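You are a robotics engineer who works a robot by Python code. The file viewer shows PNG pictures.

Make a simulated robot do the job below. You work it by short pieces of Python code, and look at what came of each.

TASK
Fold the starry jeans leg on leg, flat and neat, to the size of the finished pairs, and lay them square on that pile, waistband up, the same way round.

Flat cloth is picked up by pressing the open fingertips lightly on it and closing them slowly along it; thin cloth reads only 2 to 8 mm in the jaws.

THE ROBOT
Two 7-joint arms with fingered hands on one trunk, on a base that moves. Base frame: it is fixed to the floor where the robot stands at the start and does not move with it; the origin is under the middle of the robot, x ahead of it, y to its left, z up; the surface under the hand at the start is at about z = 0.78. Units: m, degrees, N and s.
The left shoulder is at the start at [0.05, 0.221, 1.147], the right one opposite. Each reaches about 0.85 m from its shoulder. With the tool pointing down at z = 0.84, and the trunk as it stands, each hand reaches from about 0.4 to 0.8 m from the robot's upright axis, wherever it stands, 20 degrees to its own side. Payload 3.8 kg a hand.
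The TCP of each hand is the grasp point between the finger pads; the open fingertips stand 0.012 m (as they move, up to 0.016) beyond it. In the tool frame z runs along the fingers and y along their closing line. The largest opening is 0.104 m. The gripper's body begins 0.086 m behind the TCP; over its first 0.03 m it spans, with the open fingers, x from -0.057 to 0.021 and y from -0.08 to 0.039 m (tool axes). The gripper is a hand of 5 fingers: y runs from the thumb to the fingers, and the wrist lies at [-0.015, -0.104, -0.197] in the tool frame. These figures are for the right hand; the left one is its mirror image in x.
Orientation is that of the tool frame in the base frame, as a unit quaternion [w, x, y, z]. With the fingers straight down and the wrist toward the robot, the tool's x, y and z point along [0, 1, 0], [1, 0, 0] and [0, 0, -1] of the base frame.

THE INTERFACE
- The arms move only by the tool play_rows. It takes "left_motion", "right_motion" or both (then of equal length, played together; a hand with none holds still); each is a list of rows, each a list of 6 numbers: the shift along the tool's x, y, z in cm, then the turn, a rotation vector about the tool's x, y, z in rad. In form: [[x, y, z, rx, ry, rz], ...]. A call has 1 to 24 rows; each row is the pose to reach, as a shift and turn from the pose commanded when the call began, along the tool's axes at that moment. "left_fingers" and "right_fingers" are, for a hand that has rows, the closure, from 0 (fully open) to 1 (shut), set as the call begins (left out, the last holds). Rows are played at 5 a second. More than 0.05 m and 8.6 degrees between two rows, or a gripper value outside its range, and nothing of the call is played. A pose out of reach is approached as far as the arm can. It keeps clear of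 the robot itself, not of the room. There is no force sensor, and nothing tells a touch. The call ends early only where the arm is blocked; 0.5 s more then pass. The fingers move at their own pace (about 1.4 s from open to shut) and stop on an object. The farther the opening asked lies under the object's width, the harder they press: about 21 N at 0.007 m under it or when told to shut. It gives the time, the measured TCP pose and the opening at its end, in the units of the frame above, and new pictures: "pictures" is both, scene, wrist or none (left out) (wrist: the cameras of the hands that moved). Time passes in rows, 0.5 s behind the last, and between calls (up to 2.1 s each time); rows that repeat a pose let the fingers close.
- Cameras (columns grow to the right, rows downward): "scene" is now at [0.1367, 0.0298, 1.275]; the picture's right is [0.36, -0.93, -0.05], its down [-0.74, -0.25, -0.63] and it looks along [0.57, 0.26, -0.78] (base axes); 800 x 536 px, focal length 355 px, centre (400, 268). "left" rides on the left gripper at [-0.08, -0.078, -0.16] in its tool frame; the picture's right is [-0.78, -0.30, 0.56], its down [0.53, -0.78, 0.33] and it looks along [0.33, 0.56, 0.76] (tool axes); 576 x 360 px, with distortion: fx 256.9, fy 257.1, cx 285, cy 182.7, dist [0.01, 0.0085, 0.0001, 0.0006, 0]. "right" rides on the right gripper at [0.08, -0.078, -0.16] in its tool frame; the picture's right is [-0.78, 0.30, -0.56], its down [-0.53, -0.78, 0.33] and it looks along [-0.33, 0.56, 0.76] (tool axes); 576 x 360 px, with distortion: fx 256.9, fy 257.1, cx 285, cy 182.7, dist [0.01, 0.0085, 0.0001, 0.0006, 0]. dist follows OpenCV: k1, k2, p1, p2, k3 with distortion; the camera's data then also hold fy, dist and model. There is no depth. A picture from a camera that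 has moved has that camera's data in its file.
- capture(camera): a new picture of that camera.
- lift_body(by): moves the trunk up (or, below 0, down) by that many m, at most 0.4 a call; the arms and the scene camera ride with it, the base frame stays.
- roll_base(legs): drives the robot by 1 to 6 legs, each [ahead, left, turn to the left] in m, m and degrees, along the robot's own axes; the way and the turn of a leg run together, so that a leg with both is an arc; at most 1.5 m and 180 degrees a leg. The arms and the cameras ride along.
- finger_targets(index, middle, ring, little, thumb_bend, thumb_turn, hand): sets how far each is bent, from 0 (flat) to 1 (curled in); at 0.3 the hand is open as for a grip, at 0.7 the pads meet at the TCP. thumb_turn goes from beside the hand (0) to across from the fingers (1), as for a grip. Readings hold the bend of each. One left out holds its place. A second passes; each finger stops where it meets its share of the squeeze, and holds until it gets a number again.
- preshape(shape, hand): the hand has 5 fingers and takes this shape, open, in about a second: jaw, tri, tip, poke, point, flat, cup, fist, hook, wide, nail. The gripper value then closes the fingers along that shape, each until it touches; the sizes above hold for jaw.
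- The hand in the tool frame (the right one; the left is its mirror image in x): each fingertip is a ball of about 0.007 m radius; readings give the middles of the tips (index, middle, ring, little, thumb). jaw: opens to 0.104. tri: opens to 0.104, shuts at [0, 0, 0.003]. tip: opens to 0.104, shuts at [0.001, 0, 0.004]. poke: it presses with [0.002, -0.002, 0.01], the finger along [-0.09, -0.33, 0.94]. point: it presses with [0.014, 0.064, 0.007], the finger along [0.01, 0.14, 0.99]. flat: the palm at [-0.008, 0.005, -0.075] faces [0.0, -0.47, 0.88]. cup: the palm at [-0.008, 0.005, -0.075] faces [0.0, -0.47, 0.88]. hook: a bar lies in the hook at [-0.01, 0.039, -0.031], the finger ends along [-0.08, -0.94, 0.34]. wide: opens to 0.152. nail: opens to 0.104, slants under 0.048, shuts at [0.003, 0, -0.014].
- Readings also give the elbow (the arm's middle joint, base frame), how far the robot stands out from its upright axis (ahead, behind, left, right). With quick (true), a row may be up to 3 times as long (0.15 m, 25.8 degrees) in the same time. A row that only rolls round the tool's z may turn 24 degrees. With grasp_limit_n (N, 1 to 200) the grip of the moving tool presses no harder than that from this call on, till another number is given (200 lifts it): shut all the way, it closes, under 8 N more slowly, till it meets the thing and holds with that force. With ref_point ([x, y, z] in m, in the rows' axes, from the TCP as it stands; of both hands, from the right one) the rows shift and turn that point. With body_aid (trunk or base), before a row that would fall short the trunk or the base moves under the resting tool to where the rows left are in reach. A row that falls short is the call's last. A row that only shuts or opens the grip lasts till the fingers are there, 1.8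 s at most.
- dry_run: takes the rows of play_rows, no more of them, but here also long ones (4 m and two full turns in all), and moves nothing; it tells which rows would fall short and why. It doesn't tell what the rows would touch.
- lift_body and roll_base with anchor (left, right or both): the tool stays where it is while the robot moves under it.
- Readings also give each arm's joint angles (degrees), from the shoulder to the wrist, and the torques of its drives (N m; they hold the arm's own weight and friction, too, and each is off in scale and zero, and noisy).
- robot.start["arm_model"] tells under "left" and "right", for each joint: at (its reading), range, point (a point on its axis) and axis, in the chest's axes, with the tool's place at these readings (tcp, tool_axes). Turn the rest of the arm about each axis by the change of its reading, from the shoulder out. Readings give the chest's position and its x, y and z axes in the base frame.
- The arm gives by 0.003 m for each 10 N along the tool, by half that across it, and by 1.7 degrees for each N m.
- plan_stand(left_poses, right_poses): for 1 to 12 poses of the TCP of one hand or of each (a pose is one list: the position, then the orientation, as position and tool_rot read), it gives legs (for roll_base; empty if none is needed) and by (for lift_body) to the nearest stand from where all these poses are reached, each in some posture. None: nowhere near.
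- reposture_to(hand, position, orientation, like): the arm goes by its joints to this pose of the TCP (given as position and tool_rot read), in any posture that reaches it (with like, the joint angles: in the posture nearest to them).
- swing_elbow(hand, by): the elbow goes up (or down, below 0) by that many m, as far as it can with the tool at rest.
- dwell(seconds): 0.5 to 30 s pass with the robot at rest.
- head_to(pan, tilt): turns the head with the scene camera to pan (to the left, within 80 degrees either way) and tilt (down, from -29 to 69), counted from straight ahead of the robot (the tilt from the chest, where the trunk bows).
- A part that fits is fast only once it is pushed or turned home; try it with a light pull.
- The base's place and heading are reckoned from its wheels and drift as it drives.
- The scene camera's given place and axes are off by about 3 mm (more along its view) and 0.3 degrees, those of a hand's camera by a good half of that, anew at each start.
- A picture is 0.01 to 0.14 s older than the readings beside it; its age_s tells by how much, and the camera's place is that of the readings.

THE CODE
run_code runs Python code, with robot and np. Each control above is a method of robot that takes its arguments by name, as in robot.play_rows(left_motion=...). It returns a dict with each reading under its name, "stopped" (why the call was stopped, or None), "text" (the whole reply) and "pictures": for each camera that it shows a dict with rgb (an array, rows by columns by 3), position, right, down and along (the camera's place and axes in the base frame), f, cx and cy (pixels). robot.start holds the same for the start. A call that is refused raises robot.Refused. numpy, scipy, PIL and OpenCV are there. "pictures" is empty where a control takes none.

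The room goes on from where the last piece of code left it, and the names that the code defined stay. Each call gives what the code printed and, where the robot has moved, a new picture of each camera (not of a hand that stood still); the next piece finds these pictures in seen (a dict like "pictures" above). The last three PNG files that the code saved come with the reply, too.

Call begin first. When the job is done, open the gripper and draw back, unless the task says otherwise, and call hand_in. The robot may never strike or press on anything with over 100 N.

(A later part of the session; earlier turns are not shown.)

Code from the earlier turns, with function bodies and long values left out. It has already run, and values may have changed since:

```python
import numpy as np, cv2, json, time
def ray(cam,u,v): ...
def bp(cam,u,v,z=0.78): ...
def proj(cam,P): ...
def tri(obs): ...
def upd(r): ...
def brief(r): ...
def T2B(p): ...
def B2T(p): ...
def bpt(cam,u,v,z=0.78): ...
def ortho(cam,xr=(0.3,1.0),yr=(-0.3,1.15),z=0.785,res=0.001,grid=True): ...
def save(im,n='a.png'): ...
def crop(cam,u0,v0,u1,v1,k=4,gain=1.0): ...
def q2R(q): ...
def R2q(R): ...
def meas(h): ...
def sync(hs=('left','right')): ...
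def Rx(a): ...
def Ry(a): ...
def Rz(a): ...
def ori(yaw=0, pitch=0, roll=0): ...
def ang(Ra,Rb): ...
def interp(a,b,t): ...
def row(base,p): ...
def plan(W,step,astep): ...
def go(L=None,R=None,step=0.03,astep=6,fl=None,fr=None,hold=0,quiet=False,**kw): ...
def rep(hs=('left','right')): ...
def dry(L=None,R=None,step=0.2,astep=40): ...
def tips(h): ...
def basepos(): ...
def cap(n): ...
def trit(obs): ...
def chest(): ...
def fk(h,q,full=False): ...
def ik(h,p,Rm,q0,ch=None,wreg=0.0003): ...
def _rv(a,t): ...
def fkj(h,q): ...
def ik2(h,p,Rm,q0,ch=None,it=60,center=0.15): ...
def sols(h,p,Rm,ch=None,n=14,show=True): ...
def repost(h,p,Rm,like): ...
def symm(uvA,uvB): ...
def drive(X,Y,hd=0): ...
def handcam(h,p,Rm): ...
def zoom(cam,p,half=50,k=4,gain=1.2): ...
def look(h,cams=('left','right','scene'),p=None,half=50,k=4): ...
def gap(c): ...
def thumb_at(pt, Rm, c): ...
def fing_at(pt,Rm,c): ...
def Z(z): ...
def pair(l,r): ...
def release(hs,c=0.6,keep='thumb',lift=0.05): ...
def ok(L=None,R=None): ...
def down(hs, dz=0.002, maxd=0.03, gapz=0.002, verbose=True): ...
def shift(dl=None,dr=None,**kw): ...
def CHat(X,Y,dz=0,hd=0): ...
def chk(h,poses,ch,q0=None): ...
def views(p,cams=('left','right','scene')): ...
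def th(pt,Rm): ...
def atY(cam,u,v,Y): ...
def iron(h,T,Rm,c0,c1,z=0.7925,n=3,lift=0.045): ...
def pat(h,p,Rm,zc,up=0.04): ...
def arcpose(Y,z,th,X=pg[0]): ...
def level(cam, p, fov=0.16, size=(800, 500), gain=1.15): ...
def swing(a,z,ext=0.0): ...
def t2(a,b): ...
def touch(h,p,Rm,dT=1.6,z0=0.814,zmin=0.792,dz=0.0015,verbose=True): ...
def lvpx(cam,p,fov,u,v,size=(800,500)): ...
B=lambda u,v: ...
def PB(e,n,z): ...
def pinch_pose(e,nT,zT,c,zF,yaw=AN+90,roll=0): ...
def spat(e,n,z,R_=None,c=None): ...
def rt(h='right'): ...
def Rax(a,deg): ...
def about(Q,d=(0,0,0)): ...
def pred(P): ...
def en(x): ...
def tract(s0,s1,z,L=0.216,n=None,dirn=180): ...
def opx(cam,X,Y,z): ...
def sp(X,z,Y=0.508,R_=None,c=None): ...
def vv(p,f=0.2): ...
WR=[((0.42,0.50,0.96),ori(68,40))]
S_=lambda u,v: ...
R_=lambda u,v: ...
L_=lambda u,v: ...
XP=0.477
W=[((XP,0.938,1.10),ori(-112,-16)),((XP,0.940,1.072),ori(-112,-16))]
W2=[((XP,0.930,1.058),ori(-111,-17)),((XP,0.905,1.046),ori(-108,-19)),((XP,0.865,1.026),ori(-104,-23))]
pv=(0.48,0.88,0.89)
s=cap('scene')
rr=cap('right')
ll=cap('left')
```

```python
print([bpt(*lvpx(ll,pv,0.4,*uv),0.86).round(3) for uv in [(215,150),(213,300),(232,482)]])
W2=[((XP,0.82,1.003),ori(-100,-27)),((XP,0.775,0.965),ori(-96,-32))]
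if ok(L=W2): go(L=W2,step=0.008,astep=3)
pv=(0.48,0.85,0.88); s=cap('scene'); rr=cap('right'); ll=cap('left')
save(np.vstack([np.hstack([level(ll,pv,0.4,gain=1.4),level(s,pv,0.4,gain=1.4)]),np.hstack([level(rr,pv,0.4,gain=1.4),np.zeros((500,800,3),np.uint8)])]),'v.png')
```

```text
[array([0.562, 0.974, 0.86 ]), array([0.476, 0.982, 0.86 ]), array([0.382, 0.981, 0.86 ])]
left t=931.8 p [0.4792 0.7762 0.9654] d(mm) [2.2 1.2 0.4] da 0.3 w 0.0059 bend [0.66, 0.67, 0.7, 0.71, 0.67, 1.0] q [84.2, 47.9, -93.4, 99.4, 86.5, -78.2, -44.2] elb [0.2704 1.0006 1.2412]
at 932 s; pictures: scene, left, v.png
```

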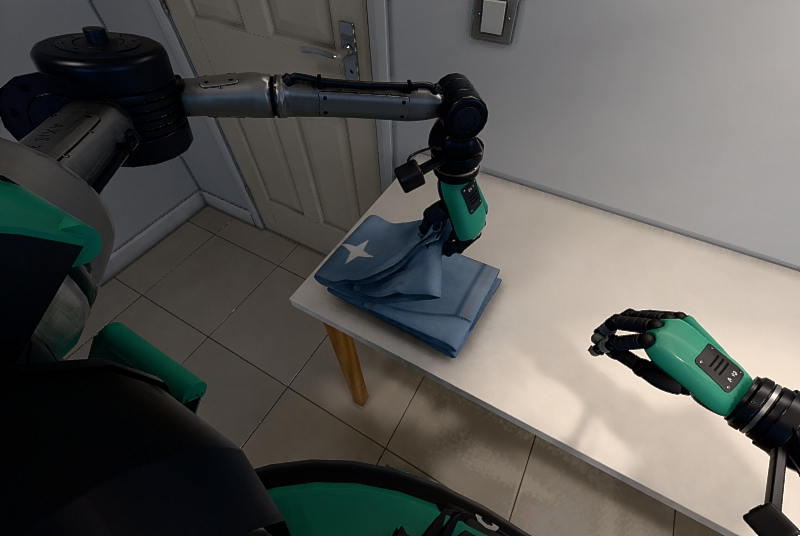

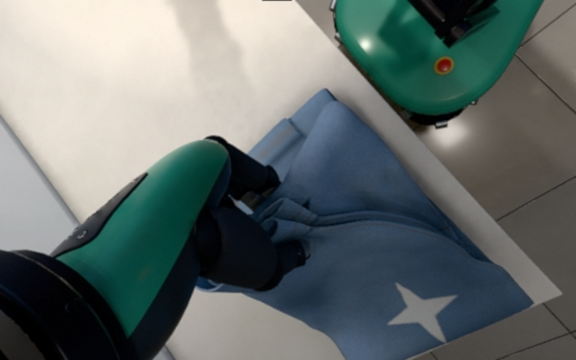

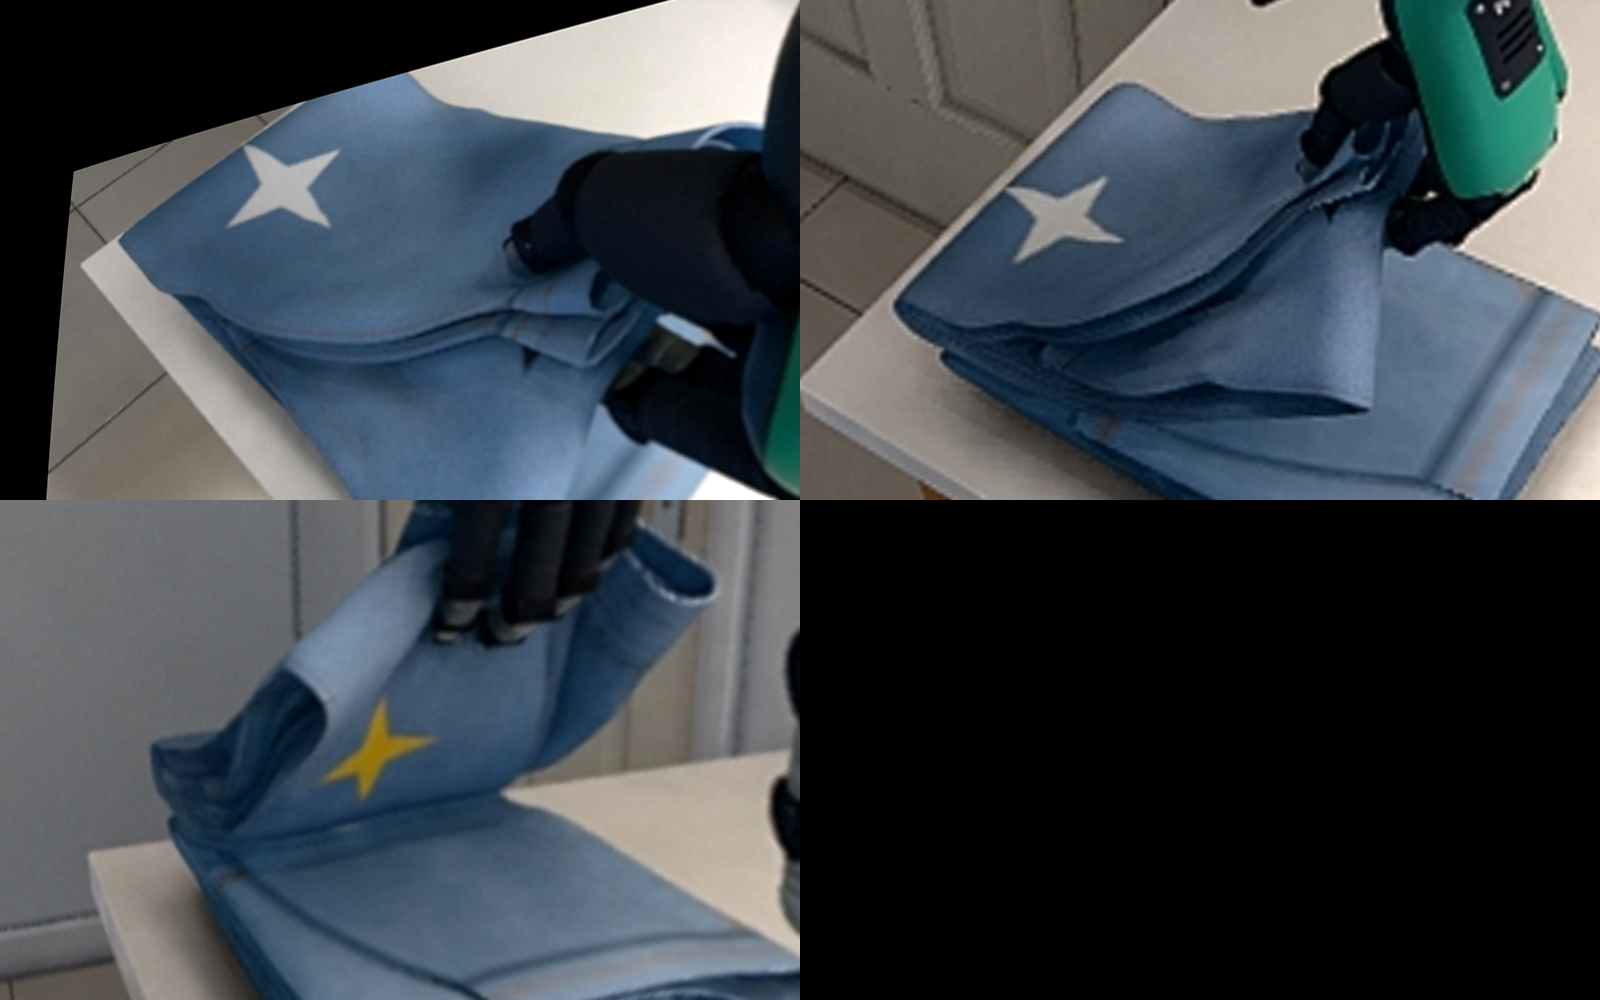

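```python
S_=lambda u,v: lvpx(s,pv,0.4,u-800,v); R_=lambda u,v: lvpx(rr,pv,0.4,u,v-500); L_=lambda u,v: lvpx(ll,pv,0.4,u,v)
print('near corner',trit([S_(893,302),R_(150,748),L_(120,240)]))
print('star tip end',trit([S_(1006,187),L_(244,147)]))
print('star tip near',trit([S_(1014,263),L_(226,227)]))
print('star tip far',trit([S_(1108,176),L_(340,149)]))
print('star tip in',trit([S_(1124,240),L_(330,228)]))
print('far corner',trit([S_(1130,84),L_(405,75)]))
print('pile near corner',trit([S_(938,357),R_(168,822)]))
print('leg corner',trit([S_(1370,408),R_(325,712)]))
```

```text
near corner (array([0.3801, 0.9693, 0.8603]), array([1.2, 2.4, 4.6]))
star tip end (array([0.4647, 0.9596, 0.8746]), array([0.9, 2.4]))
star tip near (array([0.4267, 0.9259, 0.8741]), array([0.4, 1.1]))
star tip far (array([0.5025, 0.9215, 0.8719]), array([0.4, 1. ]))
star tip in (array([0.4622, 0.8828, 0.884 ]), array([0.4, 1. ]))
far corner (array([0.5759, 0.9507, 0.8589]), array([4. , 9.2]))
pile near corner (array([0.383 , 0.9515, 0.8222]), array([1.5, 1.7]))
leg corner (array([0.4004, 0.7208, 0.9405]), array([2. , 2.4]))
at 932 s; pictures: none, as the robot has not moved
```

```python
W2=[((0.478,0.745,0.955),ori(-94,-35)),((0.479,0.722,0.925),ori(-92,-39)),((0.480,0.708,0.895),ori(-90,-42))]
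if ok(L=W2): go(L=W2,step=0.006,astep=3)
pv=(0.48,0.81,0.87); s=cap('scene'); rr=cap('right'); ll=cap('left')
save(np.vstack([np.hstack([level(ll,pv,0.4,gain=1.4),level(s,pv,0.4,gain=1.4)]),np.hstack([level(rr,pv,0.4,gain=1.4),np.zeros((500,800,3),np.uint8)])]),'v.png')
save(ortho(s,(0.33,0.68),(0.60,1.05),0.855,0.0005),'o.png')
```

```text
left t=935.9 p [0.4813 0.7092 0.8958] d(mm) [1.3 1.2 0.8] da 0.2 w 0.0059 bend [0.66, 0.67, 0.7, 0.71, 0.67, 1.0] q [80.0, 28.4, -100.4, 86.4, 77.4, -77.8, -28.8] elb [0.32   0.9117 1.2122]
at 936 s; pictures: scene, left, v.png, o.png
```

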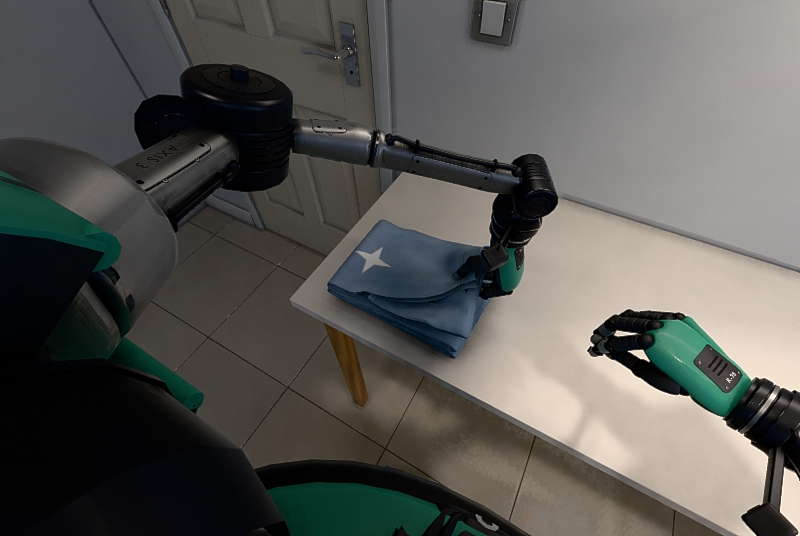

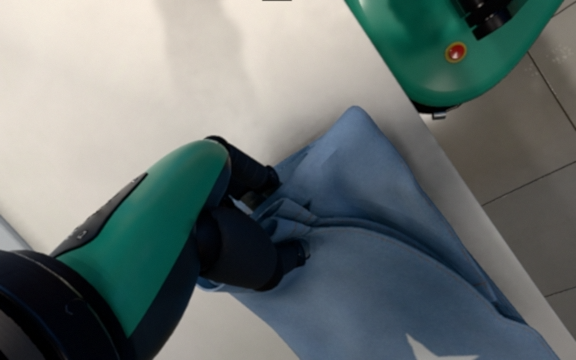

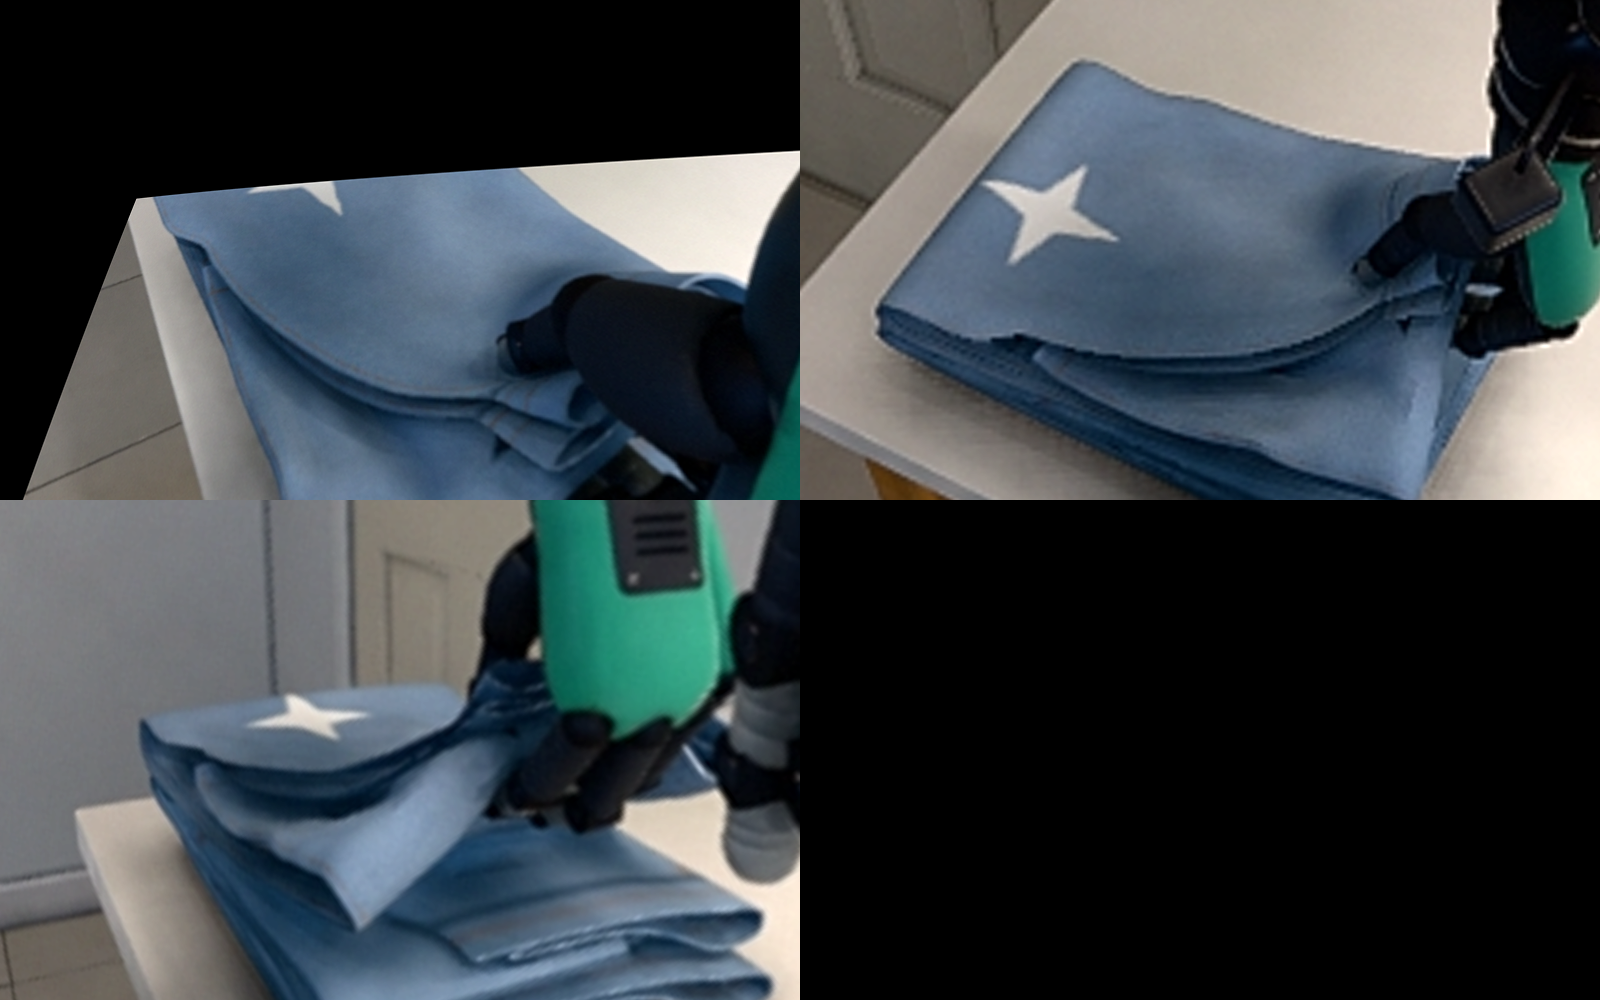

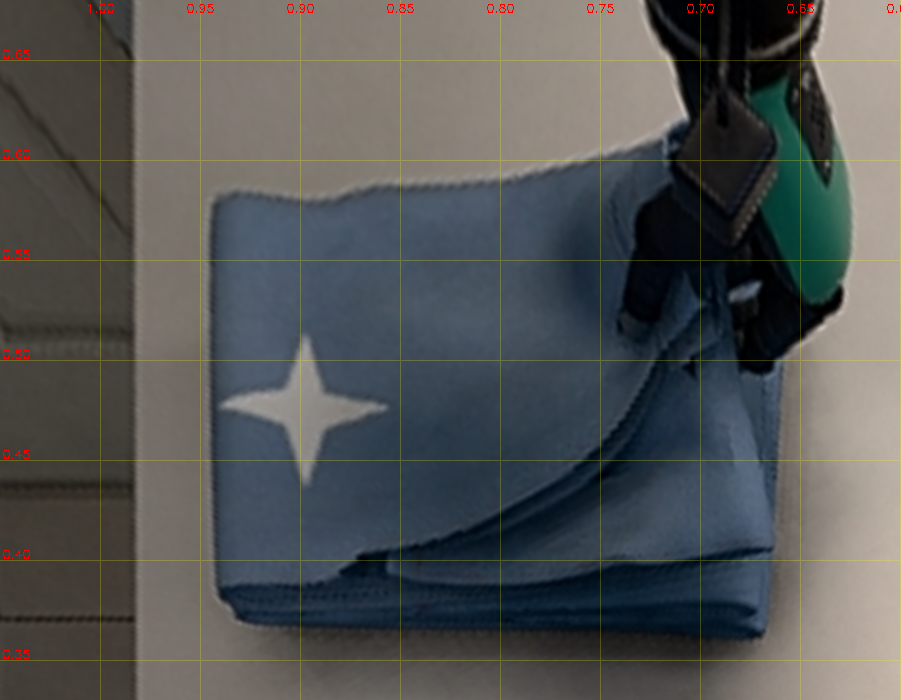

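```python
Rq=Ry(14)@ori(-90,-44)
W2=[((0.480,0.709,0.893),Rq),((0.480,0.705,0.878),Rq),((0.480,0.703,0.868),Ry(8)@ori(-90,-45))]
if ok(L=W2): go(L=W2,step=0.004,astep=3)
print(tips('left'))
pv=(0.48,0.74,0.86); s=cap('scene'); rr=cap('right'); ll=cap('left')
save(np.vstack([np.hstack([level(ll,pv,0.3,gain=1.4),level(s,pv,0.4,gain=1.4)]),np.hstack([level(rr,pv,0.3,gain=1.4),np.zeros((500,800,3),np.uint8)])]),'v.png')
save(ortho(s,(0.33,0.68),(0.60,1.05),0.855,0.0005),'o.png')
```

```text
left t=939.6 p [0.4806 0.7037 0.8684] d(mm) [0.6 0.7 0.4] da 0.3 w 0.0059 bend [0.66, 0.67, 0.7, 0.71, 0.67, 1.0] q [76.2, 20.5, -100.1, 72.3, 81.8, -82.1, -35.9] elb [0.3256 0.8745 1.1913]
[[0.4724 0.6985 0.8578]
 [0.4914 0.7005 0.8554]
 [0.507  0.6998 0.8598]
 [0.523  0.691  0.8666]
 [0.4821 0.7154 0.8756]]
at 940 s; pictures: scene, left, v.png, o.png
```

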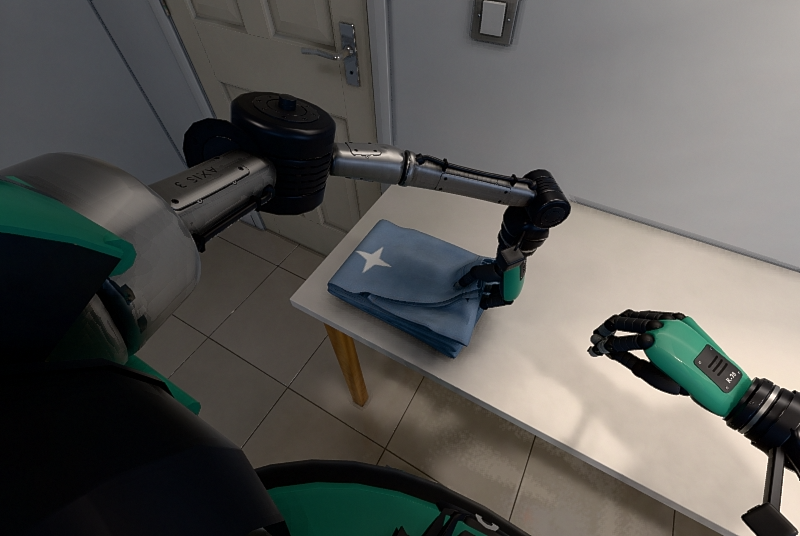

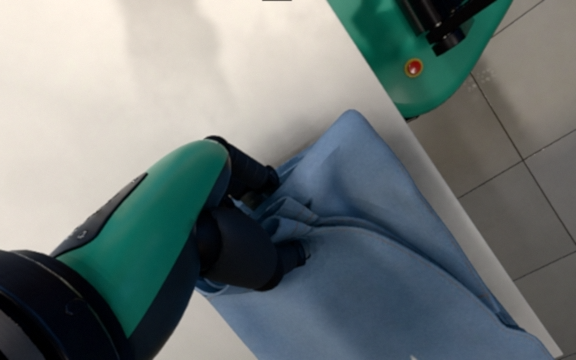

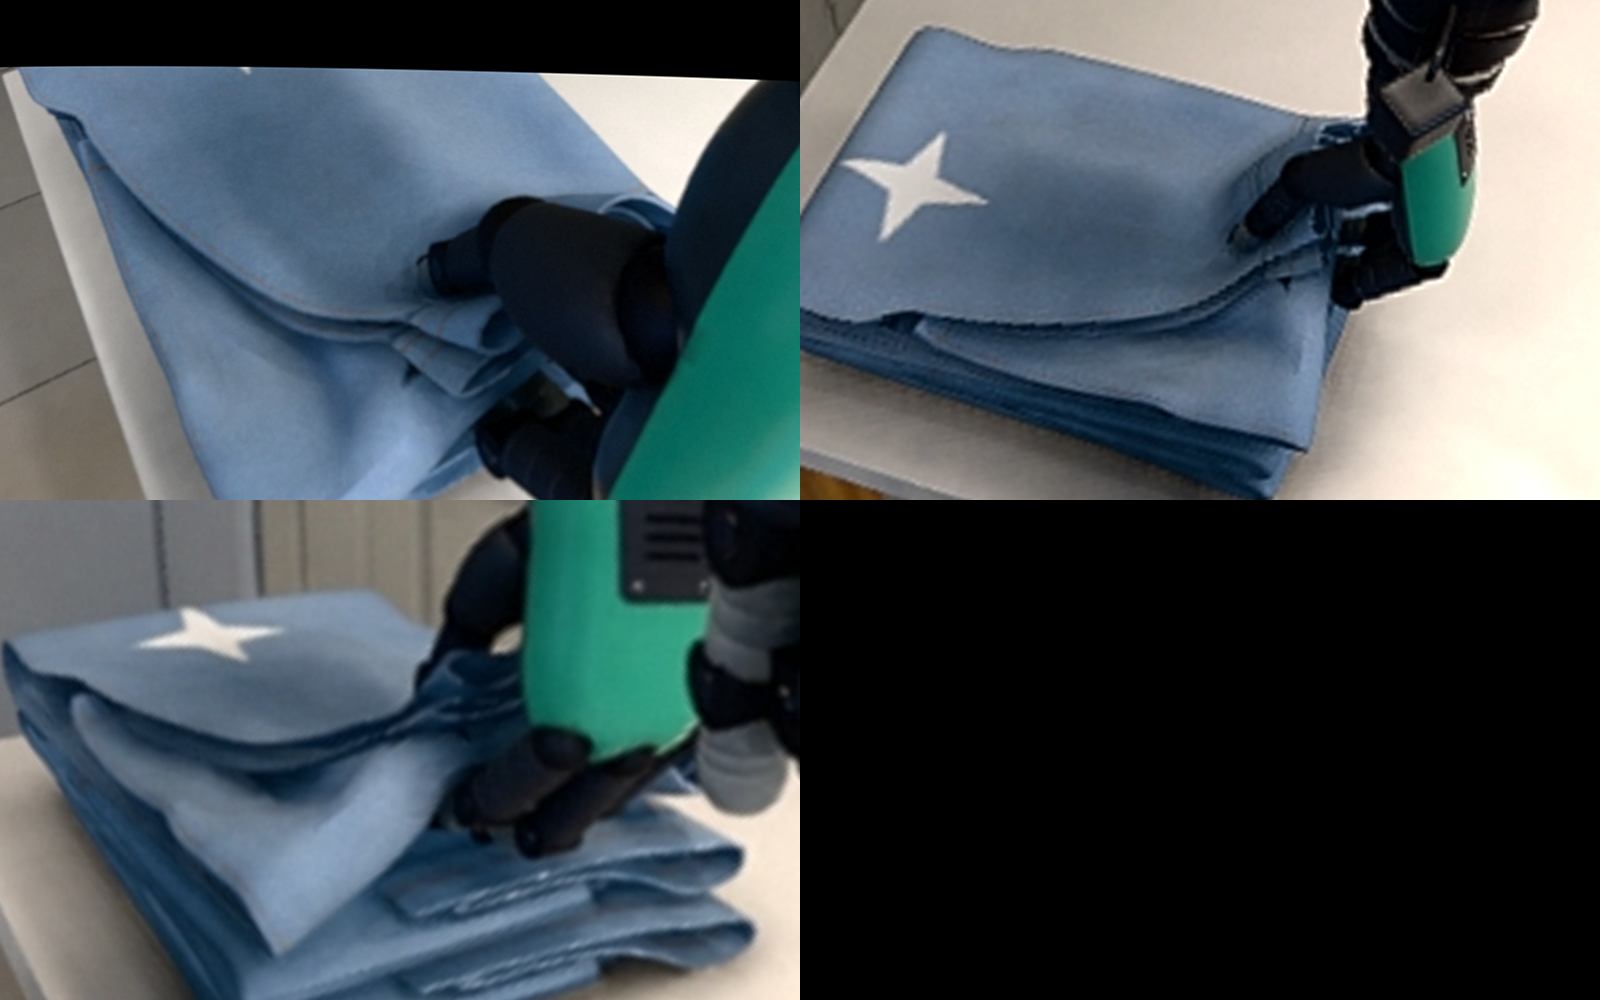

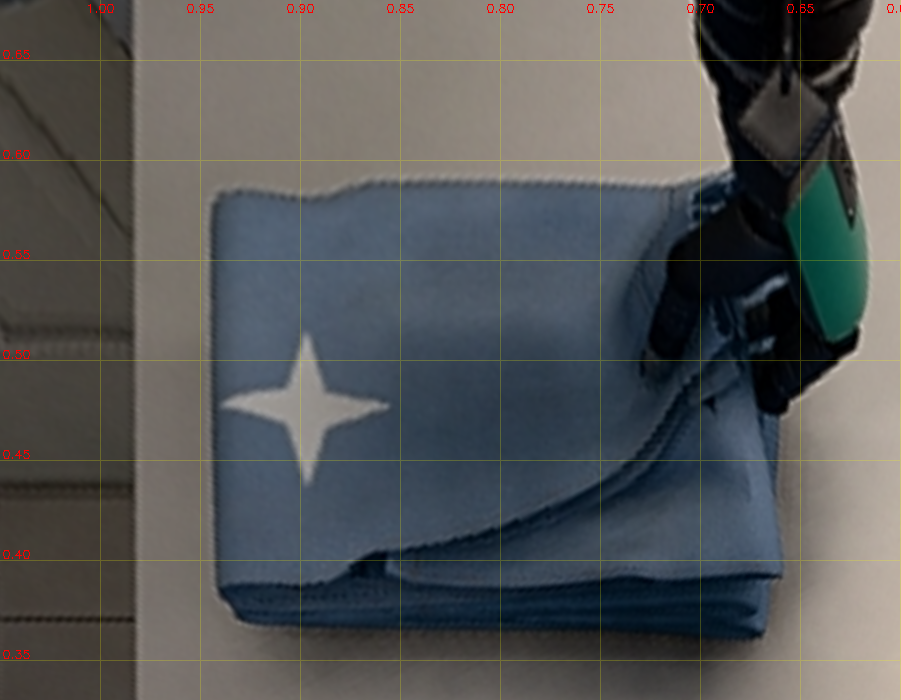

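```python
Rq=Ry(4)@ori(-90,-45)
go(L=((0.480,0.703,0.863),Rq),step=0.003,astep=2,quiet=True)
t=tips('left'); Fp=np.array([0.480,t[:2,1].mean(),t[:2,2].mean()]); print(Fp)
for c in [0.8,0.68,0.58]:
    go(L=(fing_at(Fp,Rq,c),Rq),fl=c,step=0.005,hold=1,quiet=True,grasp_limit_n=200)
print(tips('left'))
shift(dl=(0,-0.05,-0.001),step=0.004,quiet=True)
shift(dl=(0,-0.035,0.012),step=0.008,quiet=True)
shift(dl=(0,-0.01,0.07),step=0.015)
pv=(0.48,0.76,0.85); s=cap('scene'); rr=cap('right'); ll=cap('left')
save(np.vstack([np.hstack([level(ll,(0.48,0.70,0.85),0.3,gain=1.4),level(s,pv,0.4,gain=1.4)]),np.hstack([level(rr,pv,0.3,gain=1.4),np.zeros((500,800,3),np.uint8)])]),'v.png')
save(ortho(s,(0.33,0.68),(0.60,1.05),0.855,0.0005),'o.png')
```

```text
[0.48   0.6991 0.8525]
[[0.4751 0.7015 0.8537]
 [0.4916 0.7025 0.8529]
 [0.5079 0.699  0.854 ]
 [0.5246 0.6895 0.8596]
 [0.4839 0.7433 0.895 ]]
left t=949.5 p [0.481  0.6232 0.9578] d(mm) [-0.7  1.2  0.8] da 0.1 w 0.0442 bend [0.53, 0.53, 0.53, 0.53, 0.52, 1.0] q [84.7, 12.6, -97.1, 75.1, 85.1, -88.6, -26.5] elb [0.3423 0.8337 1.2306]
at 950 s; pictures: scene, left, v.png, o.png
```

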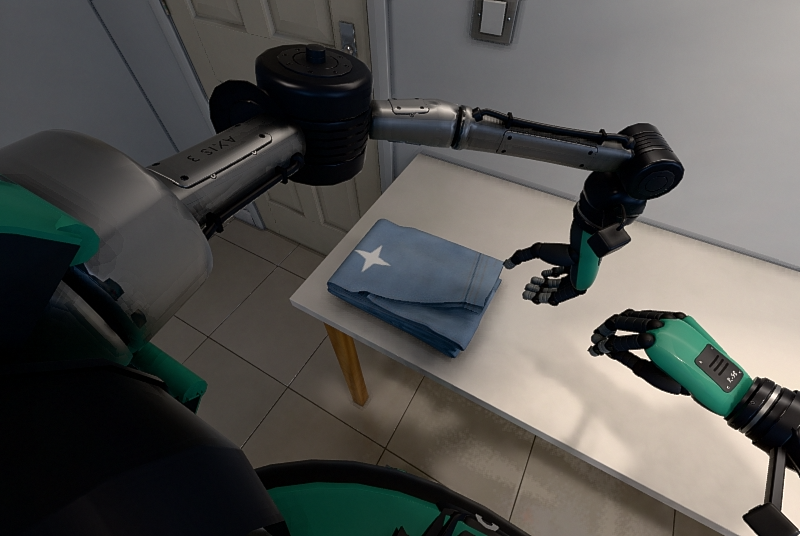

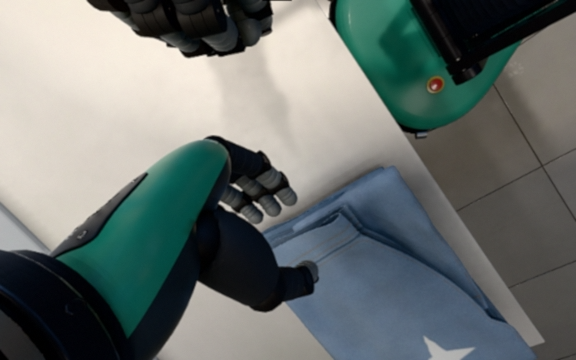

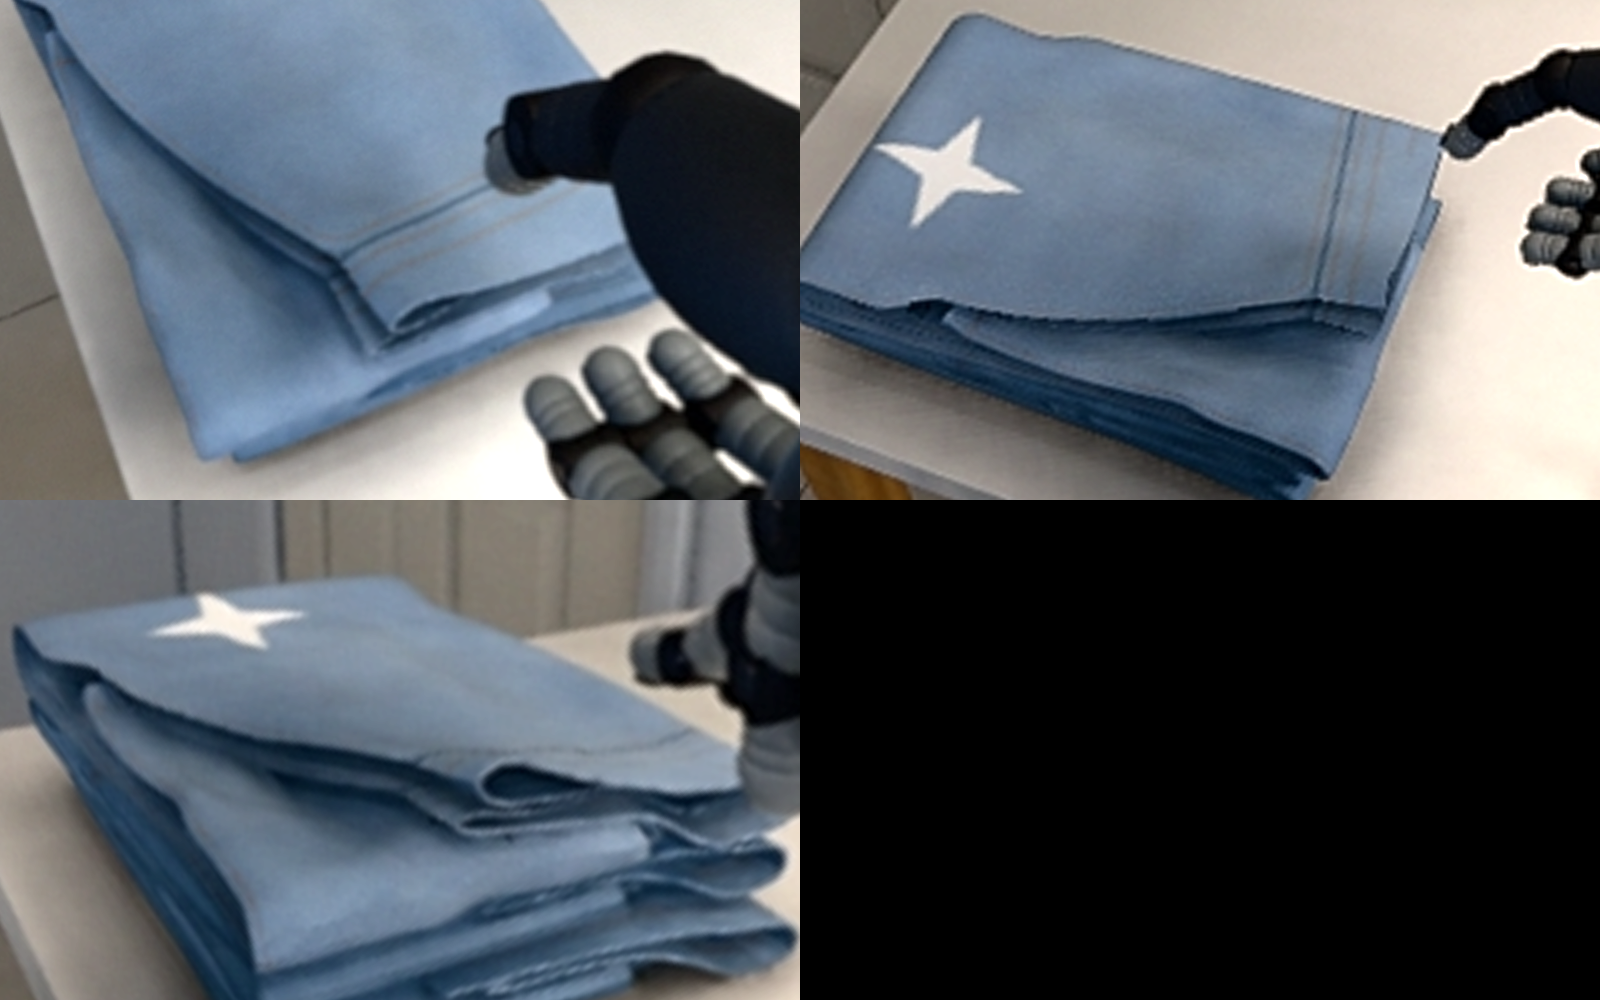

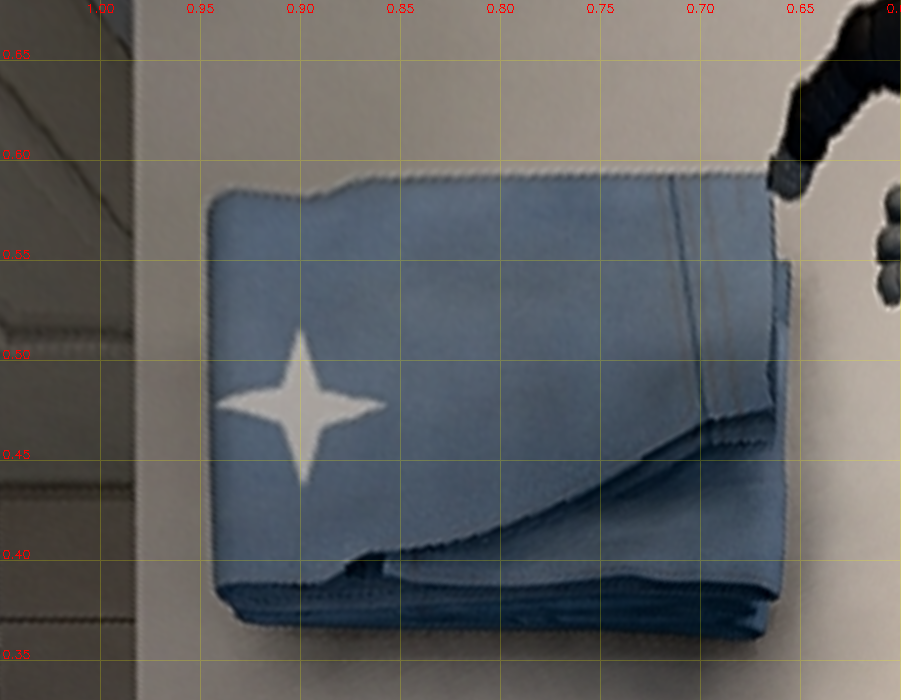

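```python
WR=[((0.40,0.42,0.97),ori(65,35))]
WL=[((0.49,0.68,1.04),ori(-80,-20)),((0.52,0.80,1.10),ori(-55,-5))]
if ok(L=WL,R=WR): go(L=WL,R=WR,quiet=True)
s=cap('scene'); rr=cap('right'); ll=cap('left')
print([B2T(np.array(c['position'])).round(3) for c in (s,rr,ll)])
save(np.hstack([ortho(s,(0.33,0.65),(0.62,1.0),0.86,0.0005),ortho(ll,(0.33,0.65),(0.62,1.0),0.86,0.0005)]),'o.png')
pv=(0.48,0.76,0.84)
save(np.hstack([level(rr,pv,0.34,gain=1.4),level(s,(0.47,0.80,0.84),0.42,gain=1.5)]),'v.png')
```

```text
Traceback (most recent call last):
  File "code171", line 3, in <module>
    if ok(L=WL,R=WR): go(L=WL,R=WR,quiet=True)
       ~~^^^^^^^^^^^
  File "code44", line 3, in ok
    t=dry(L=L,R=R)
  File "code6", line 59, in dry
    P=plan(W,step,astep)
  File "code6", line 24, in plan
    tg={h:(np.array(W[h][i][0],float) if W[h][i][0] is not None else cur[h][0], W[h][i][1] if W[h][i][1] is not None else cur[h][1]) for h in hs}
                                         ~~~~^^^
IndexError: list index out of range
at 950 s; pictures: none, as the robot has not moved
```

```python
WR=[((0.41,0.46,0.965),ori(66,37)),((0.40,0.42,0.97),ori(65,35))]
if ok(L=WL,R=WR): go(L=WL,R=WR,quiet=True)
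s=cap('scene'); rr=cap('right'); ll=cap('left')
print([B2T(np.array(c['position'])).round(3) for c in (s,rr,ll)])
save(np.hstack([ortho(s,(0.33,0.65),(0.62,1.0),0.86,0.0005),ortho(ll,(0.33,0.65),(0.62,1.0),0.86,0.0005)]),'o.png')
pv=(0.48,0.76,0.84)
save(np.hstack([level(rr,pv,0.34,gain=1.4),level(s,(0.47,0.80,0.84),0.42,gain=1.5)]),'v.png')
```

```text
[array([0.113, 0.617, 1.4  ]), array([0.261, 0.313, 1.058]), array([0.417, 0.808, 1.267])]
at 952 s; pictures: scene, right, left, o.png, v.png
```

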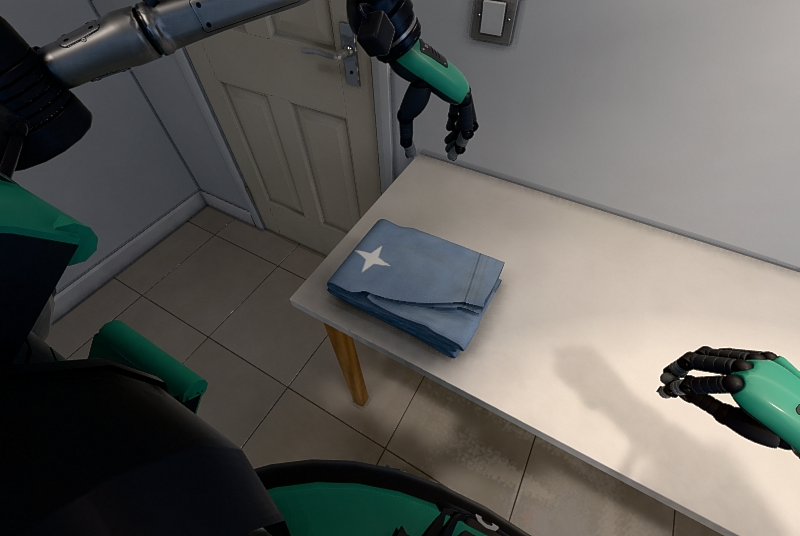

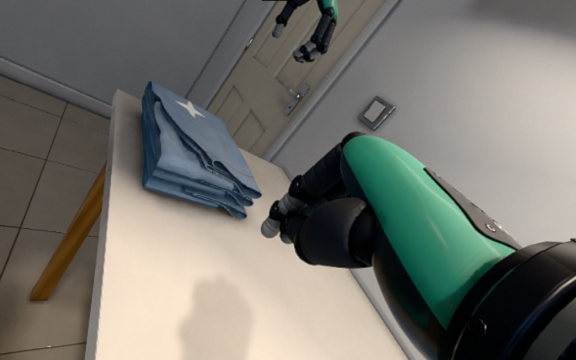

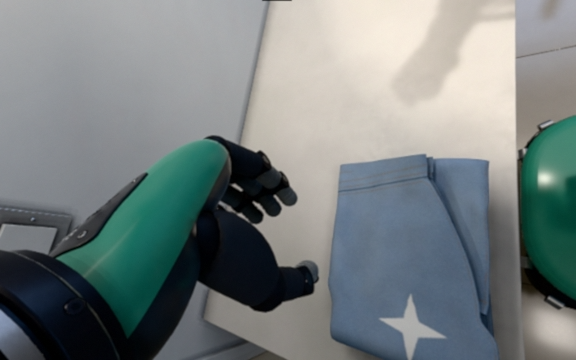

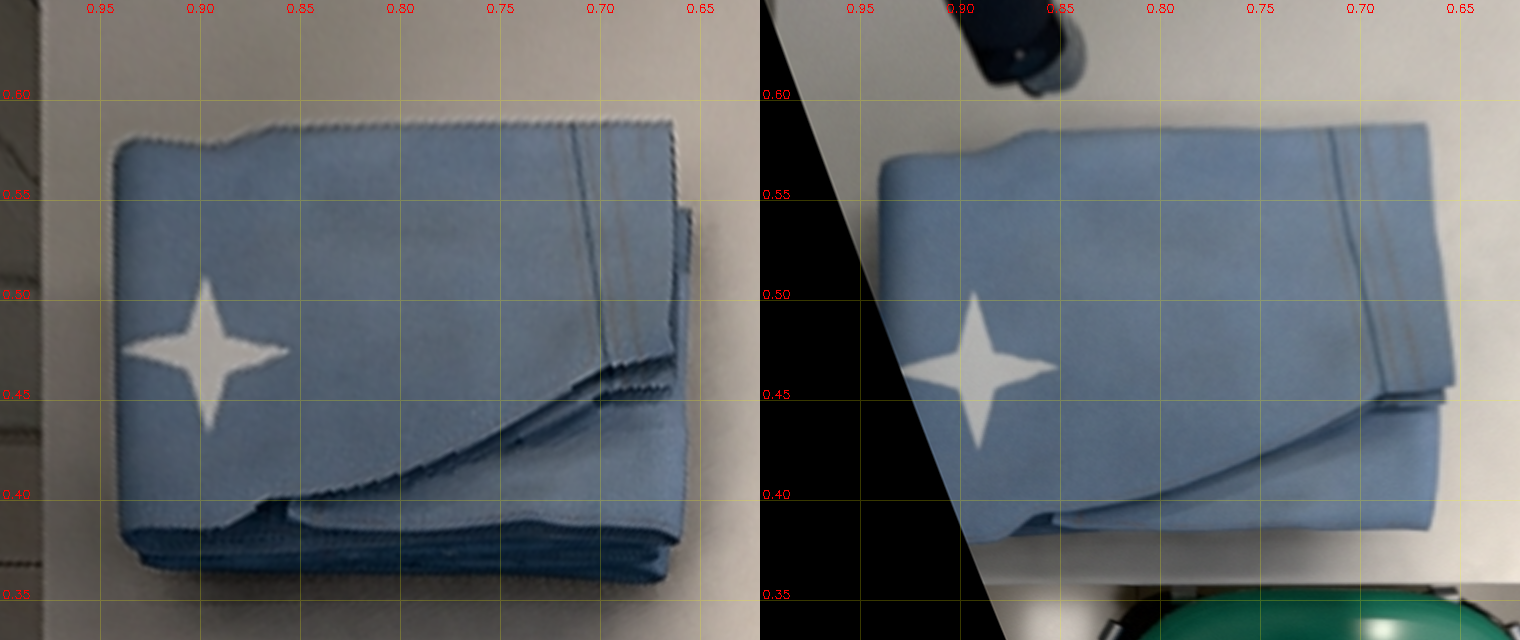

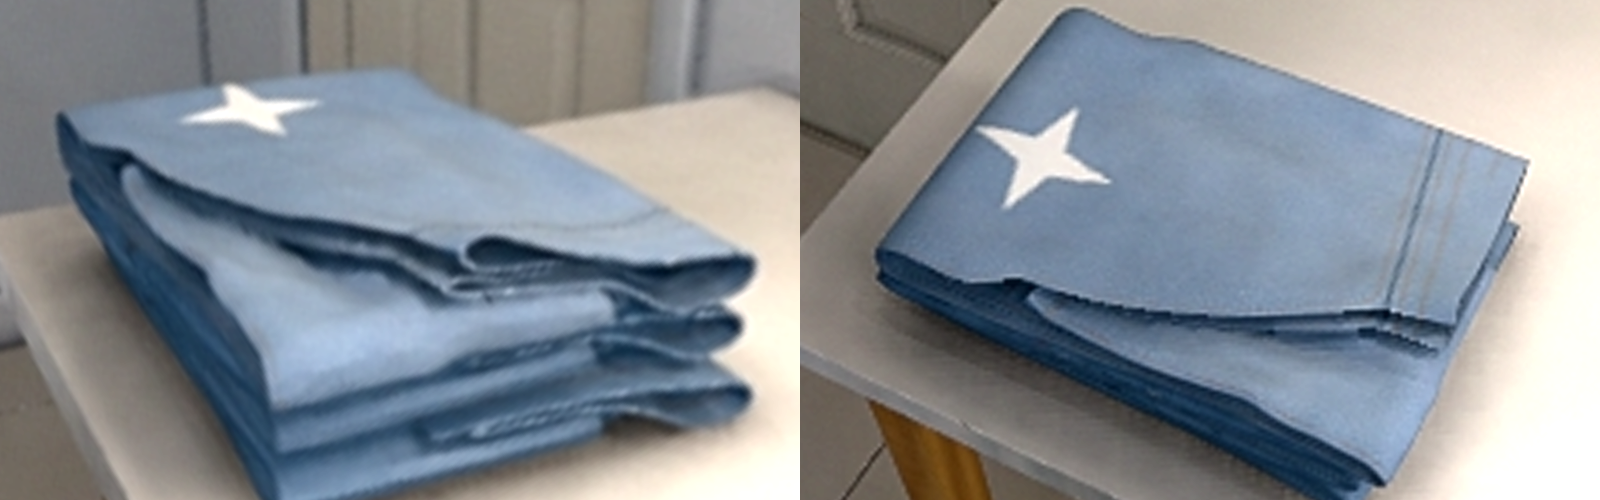

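```python
WL=[((0.50,0.98,1.14),ori(-45,0))]
if ok(L=WL): go(L=WL,quiet=True)
r=upd(robot.preshape(shape='flat',hand='right')); sync(['right'])
p,Rm=meas('right'); TT=np.array([Rm.T@(t-p) for t in tips('right')]); print(TT.round(3))
palm=np.array([-0.008,0.005,-0.075]); nrm=np.array([0,-0.47,0.88]); print(((TT-palm)@nrm).round(4))
RF=ori(10,28); print(RF@nrm)
def palm_at(P,R_=RF): return (np.array(P)-R_@palm,R_)
W=[palm_at((0.42,0.56,0.99)),palm_at((0.455,0.685,0.95)),palm_at((0.455,0.685,0.83))]
chk('right',W,chest()); print(ok(R=W))
```

```text
[[ 0.013  0.091 -0.019]
 [-0.011  0.1   -0.014]
 [-0.033  0.094 -0.018]
 [-0.058  0.07  -0.03 ]
 [ 0.044  0.054 -0.044]]
[0.0086 0.0097 0.0082 0.009  0.0038]
[-0.0018 -0.0003 -0.9976]
   right [0.449 0.573 0.921] [-63. 144.  44. 136. 161.  95. -53.] err 0.436 margin 3 [0.28 0.2  1.36]
   right [0.484 0.698 0.881] [-63. 144.  54. 133. 161. 112. -55.] err 0.718 margin 3 [0.28 0.2  1.36]
   right [0.484 0.698 0.761] [-63. 144.  44. 126. 161. 112. -44.] err 0.820 margin 3 [0.28 0.2  1.36]
right hand would fall short: row 2, 3, 4 (row 2: joint 1, 2 at its end (1 is at the shoulder); short by 0.075 m and 25.0 degrees; another posture of the arm reaches the last pose; with body_aid the robot looks for a place from which the rows are in reach)
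False
at 955 s; pictures: scene, right, left
```

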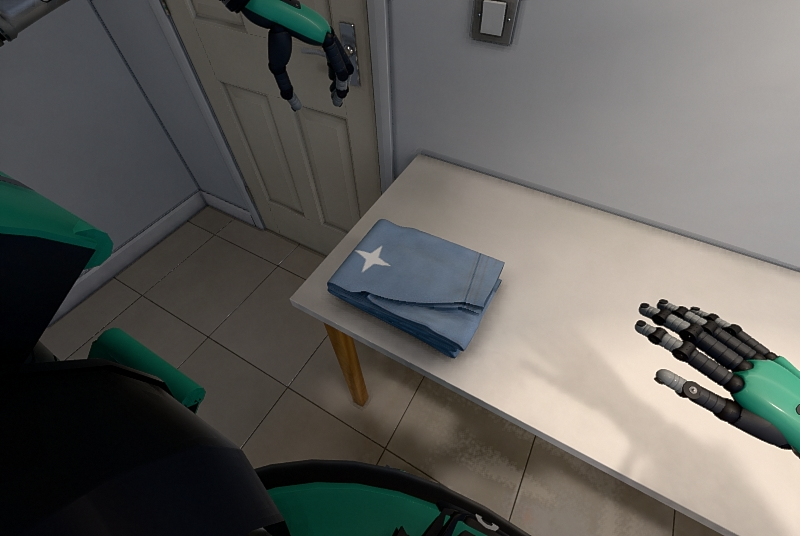

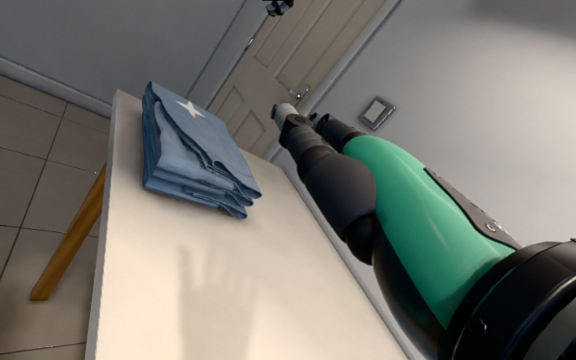

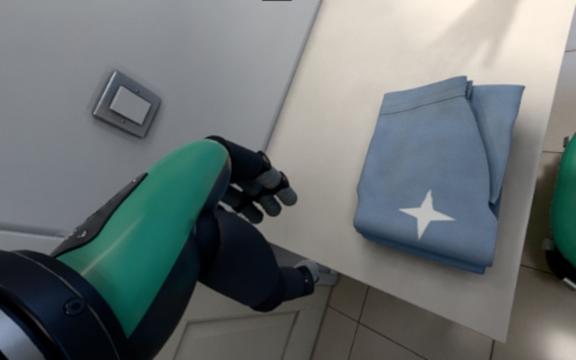

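```python
rep(['right'])
for yw in (40,60,80):
    RF=ori(yw,28)
    W=[palm_at((0.42,0.54,1.0),RF),palm_at((0.455,0.672,0.95),RF),palm_at((0.455,0.672,0.83),RF)]
    print(yw); chk('right',W,chest()); print(ok(R=W))
sols('right',*palm_at((0.455,0.672,0.85),ori(55,28)))
```

```text
right t=955.0 p [0.3986 0.4204 0.9719] d(mm) [0. 0. 0.] da 0.0 w 0.096 bend [0.04, 0.05, 0.04, 0.1, 0.33, 0.12] q [-49.6, 128.8, -0.4, 119.6, 66.0, 44.3, 9.0] elb [0.2128 0.1285 1.3631]
40
   right [0.438 0.566 0.931] [-63. 144.  30. 126. 151.  52. -45.] err 0.155 margin 3 [0.28 0.2  1.35]
   right [0.473 0.698 0.881] [-63. 144.  42. 119. 161.  62. -49.] err 0.455 margin 3 [0.28 0.2  1.36]
   right [0.473 0.698 0.761] [-63. 144.  34. 117. 150.  77. -43.] err 0.661 margin 3 [0.28 0.2  1.35]
right hand would fall short: row 1, 2, 3 (row 1: joint 1, 2 at its end (1 is at the shoulder); short by 0.037 m and 6.0 degrees; another posture of the arm reaches the last pose; with body_aid the robot looks for a place from which the rows are in reach)
False
60
   right [0.428 0.571 0.931] [-63. 144.  27. 119. 119.  34. -26.] err 0.111 margin 3 [0.28 0.2  1.35]
   right [0.463 0.703 0.881] [-63. 144.  40. 111. 138.  39. -39.] err 0.403 margin 3 [0.28 0.2  1.36]
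   right [0.463 0.703 0.761] [-63. 144.  33. 108. 130.  53. -37.] err 0.596 margin 3 [0.28 0.2  1.35]
right hand would fall short: row 1, 2, 3 (row 1: joint 1, 2 at its end (1 is at the shoulder); short by 0.025 m and 1.0 degrees; another posture of the arm reaches the last pose; with body_aid the robot looks for a place from which the rows are in reach)
False
80
   right [0.417 0.572 0.931] [-63. 144.  28. 109.  69.  30.  13.] err 0.116 margin 3 [0.28 0.2  1.35]
   right [0.452 0.704 0.881] [-63. 144.  39. 102.  92.  27.  -4.] err 0.390 margin 3 [0.28 0.2  1.36]
   right [0.452 0.704 0.761] [-63. 144.  33.  99.  98.  39. -16.] err 0.570 margin 3 [0.28 0.2  1.35]
right hand would fall short: row 1, 2, 3 (row 1: joint 1, 2 at its end (1 is at the shoulder); short by 0.029 m and 3.0 degrees; another posture of the arm reaches the last pose; with body_aid the robot looks for a place from which the rows are in reach)
False
     [ 33.  19. -75.  77.   9.  -8.  29.] margin 42 elbow [0.2  0.29 1.03]
     [  31.   18.  -72.   77. -161.    9. -164.] margin 3 elbow [0.19 0.29 1.02]
at 955 s; pictures: scene
```

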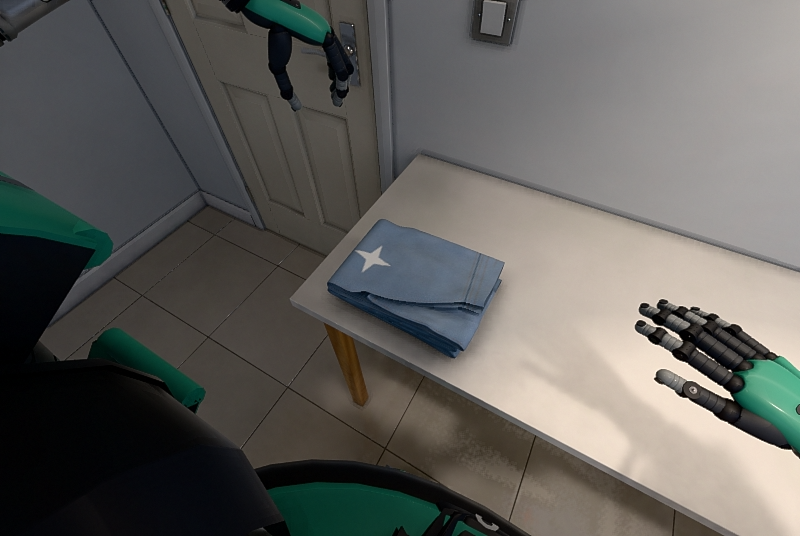

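```python
W=[((0.48,0.28,1.04),ori(55,25))]
if ok(R=W): go(R=W)
S=sols('right',(0.50,0.28,1.04),ori(50,22))
repost('right',(0.50,0.28,1.04),ori(50,22),[35,50,-50,120,50,-40,10])
RF=ori(50,28)
W=[palm_at((0.44,0.50,1.0),RF),palm_at((0.452,0.675,0.95),RF),palm_at((0.452,0.675,0.83),RF)]
chk('right',W,chest()); print(ok(R=W))
```

```text
right t=956.8 p [0.4808 0.2771 1.04  ] d(mm) [ 0.8 -2.9  0. ] da 0.2 w 0.096 bend [0.0, 0.0, 0.0, 0.01, 0.32, 0.0] q [-29.2, 133.8, -15.1, 105.4, 51.1, 46.1, 42.5] elb [0.174  0.1431 1.4205]
     [ 56.  87. -67. 105. -43.  35. 116.] margin 39 elbow [0.09 0.07 1.25]
     [ 28.  86. -38. 105. 133. -36. -62.] margin 31 elbow [0.09 0.07 1.24]
     [126.  -3. 140. 105. 103.  85.  35.] margin 7 elbow [0.3  0.35 1.42]
None
right t=960.0 p [0.5003 0.2805 1.041 ] d(mm) [0. 0. 0.] da 0.0 w 0.096 bend [0.0, 0.0, 0.0, 0.01, 0.33, 0.0] q [2.2, 59.4, 5.6, 105.7, 101.6, -57.7, -47.2] elb [0.0783 0.1065 1.1259]
   right [0.454 0.529 0.931] [  8.  45. -34. 119.  51. -30. -13.] err 0.000 margin 25 [0.1  0.16 1.06]
   right [0.466 0.704 0.881] [ 20.  17. -54.  98.  18. -30.   7.] err 0.000 margin 40 [0.15 0.3  1.  ]
   right [0.466 0.704 0.761] [ 20.  13. -60.  75.  18. -10.   6.] err 0.000 margin 36 [0.15 0.32 1.  ]
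True
at 960 s; pictures: scene, right
```

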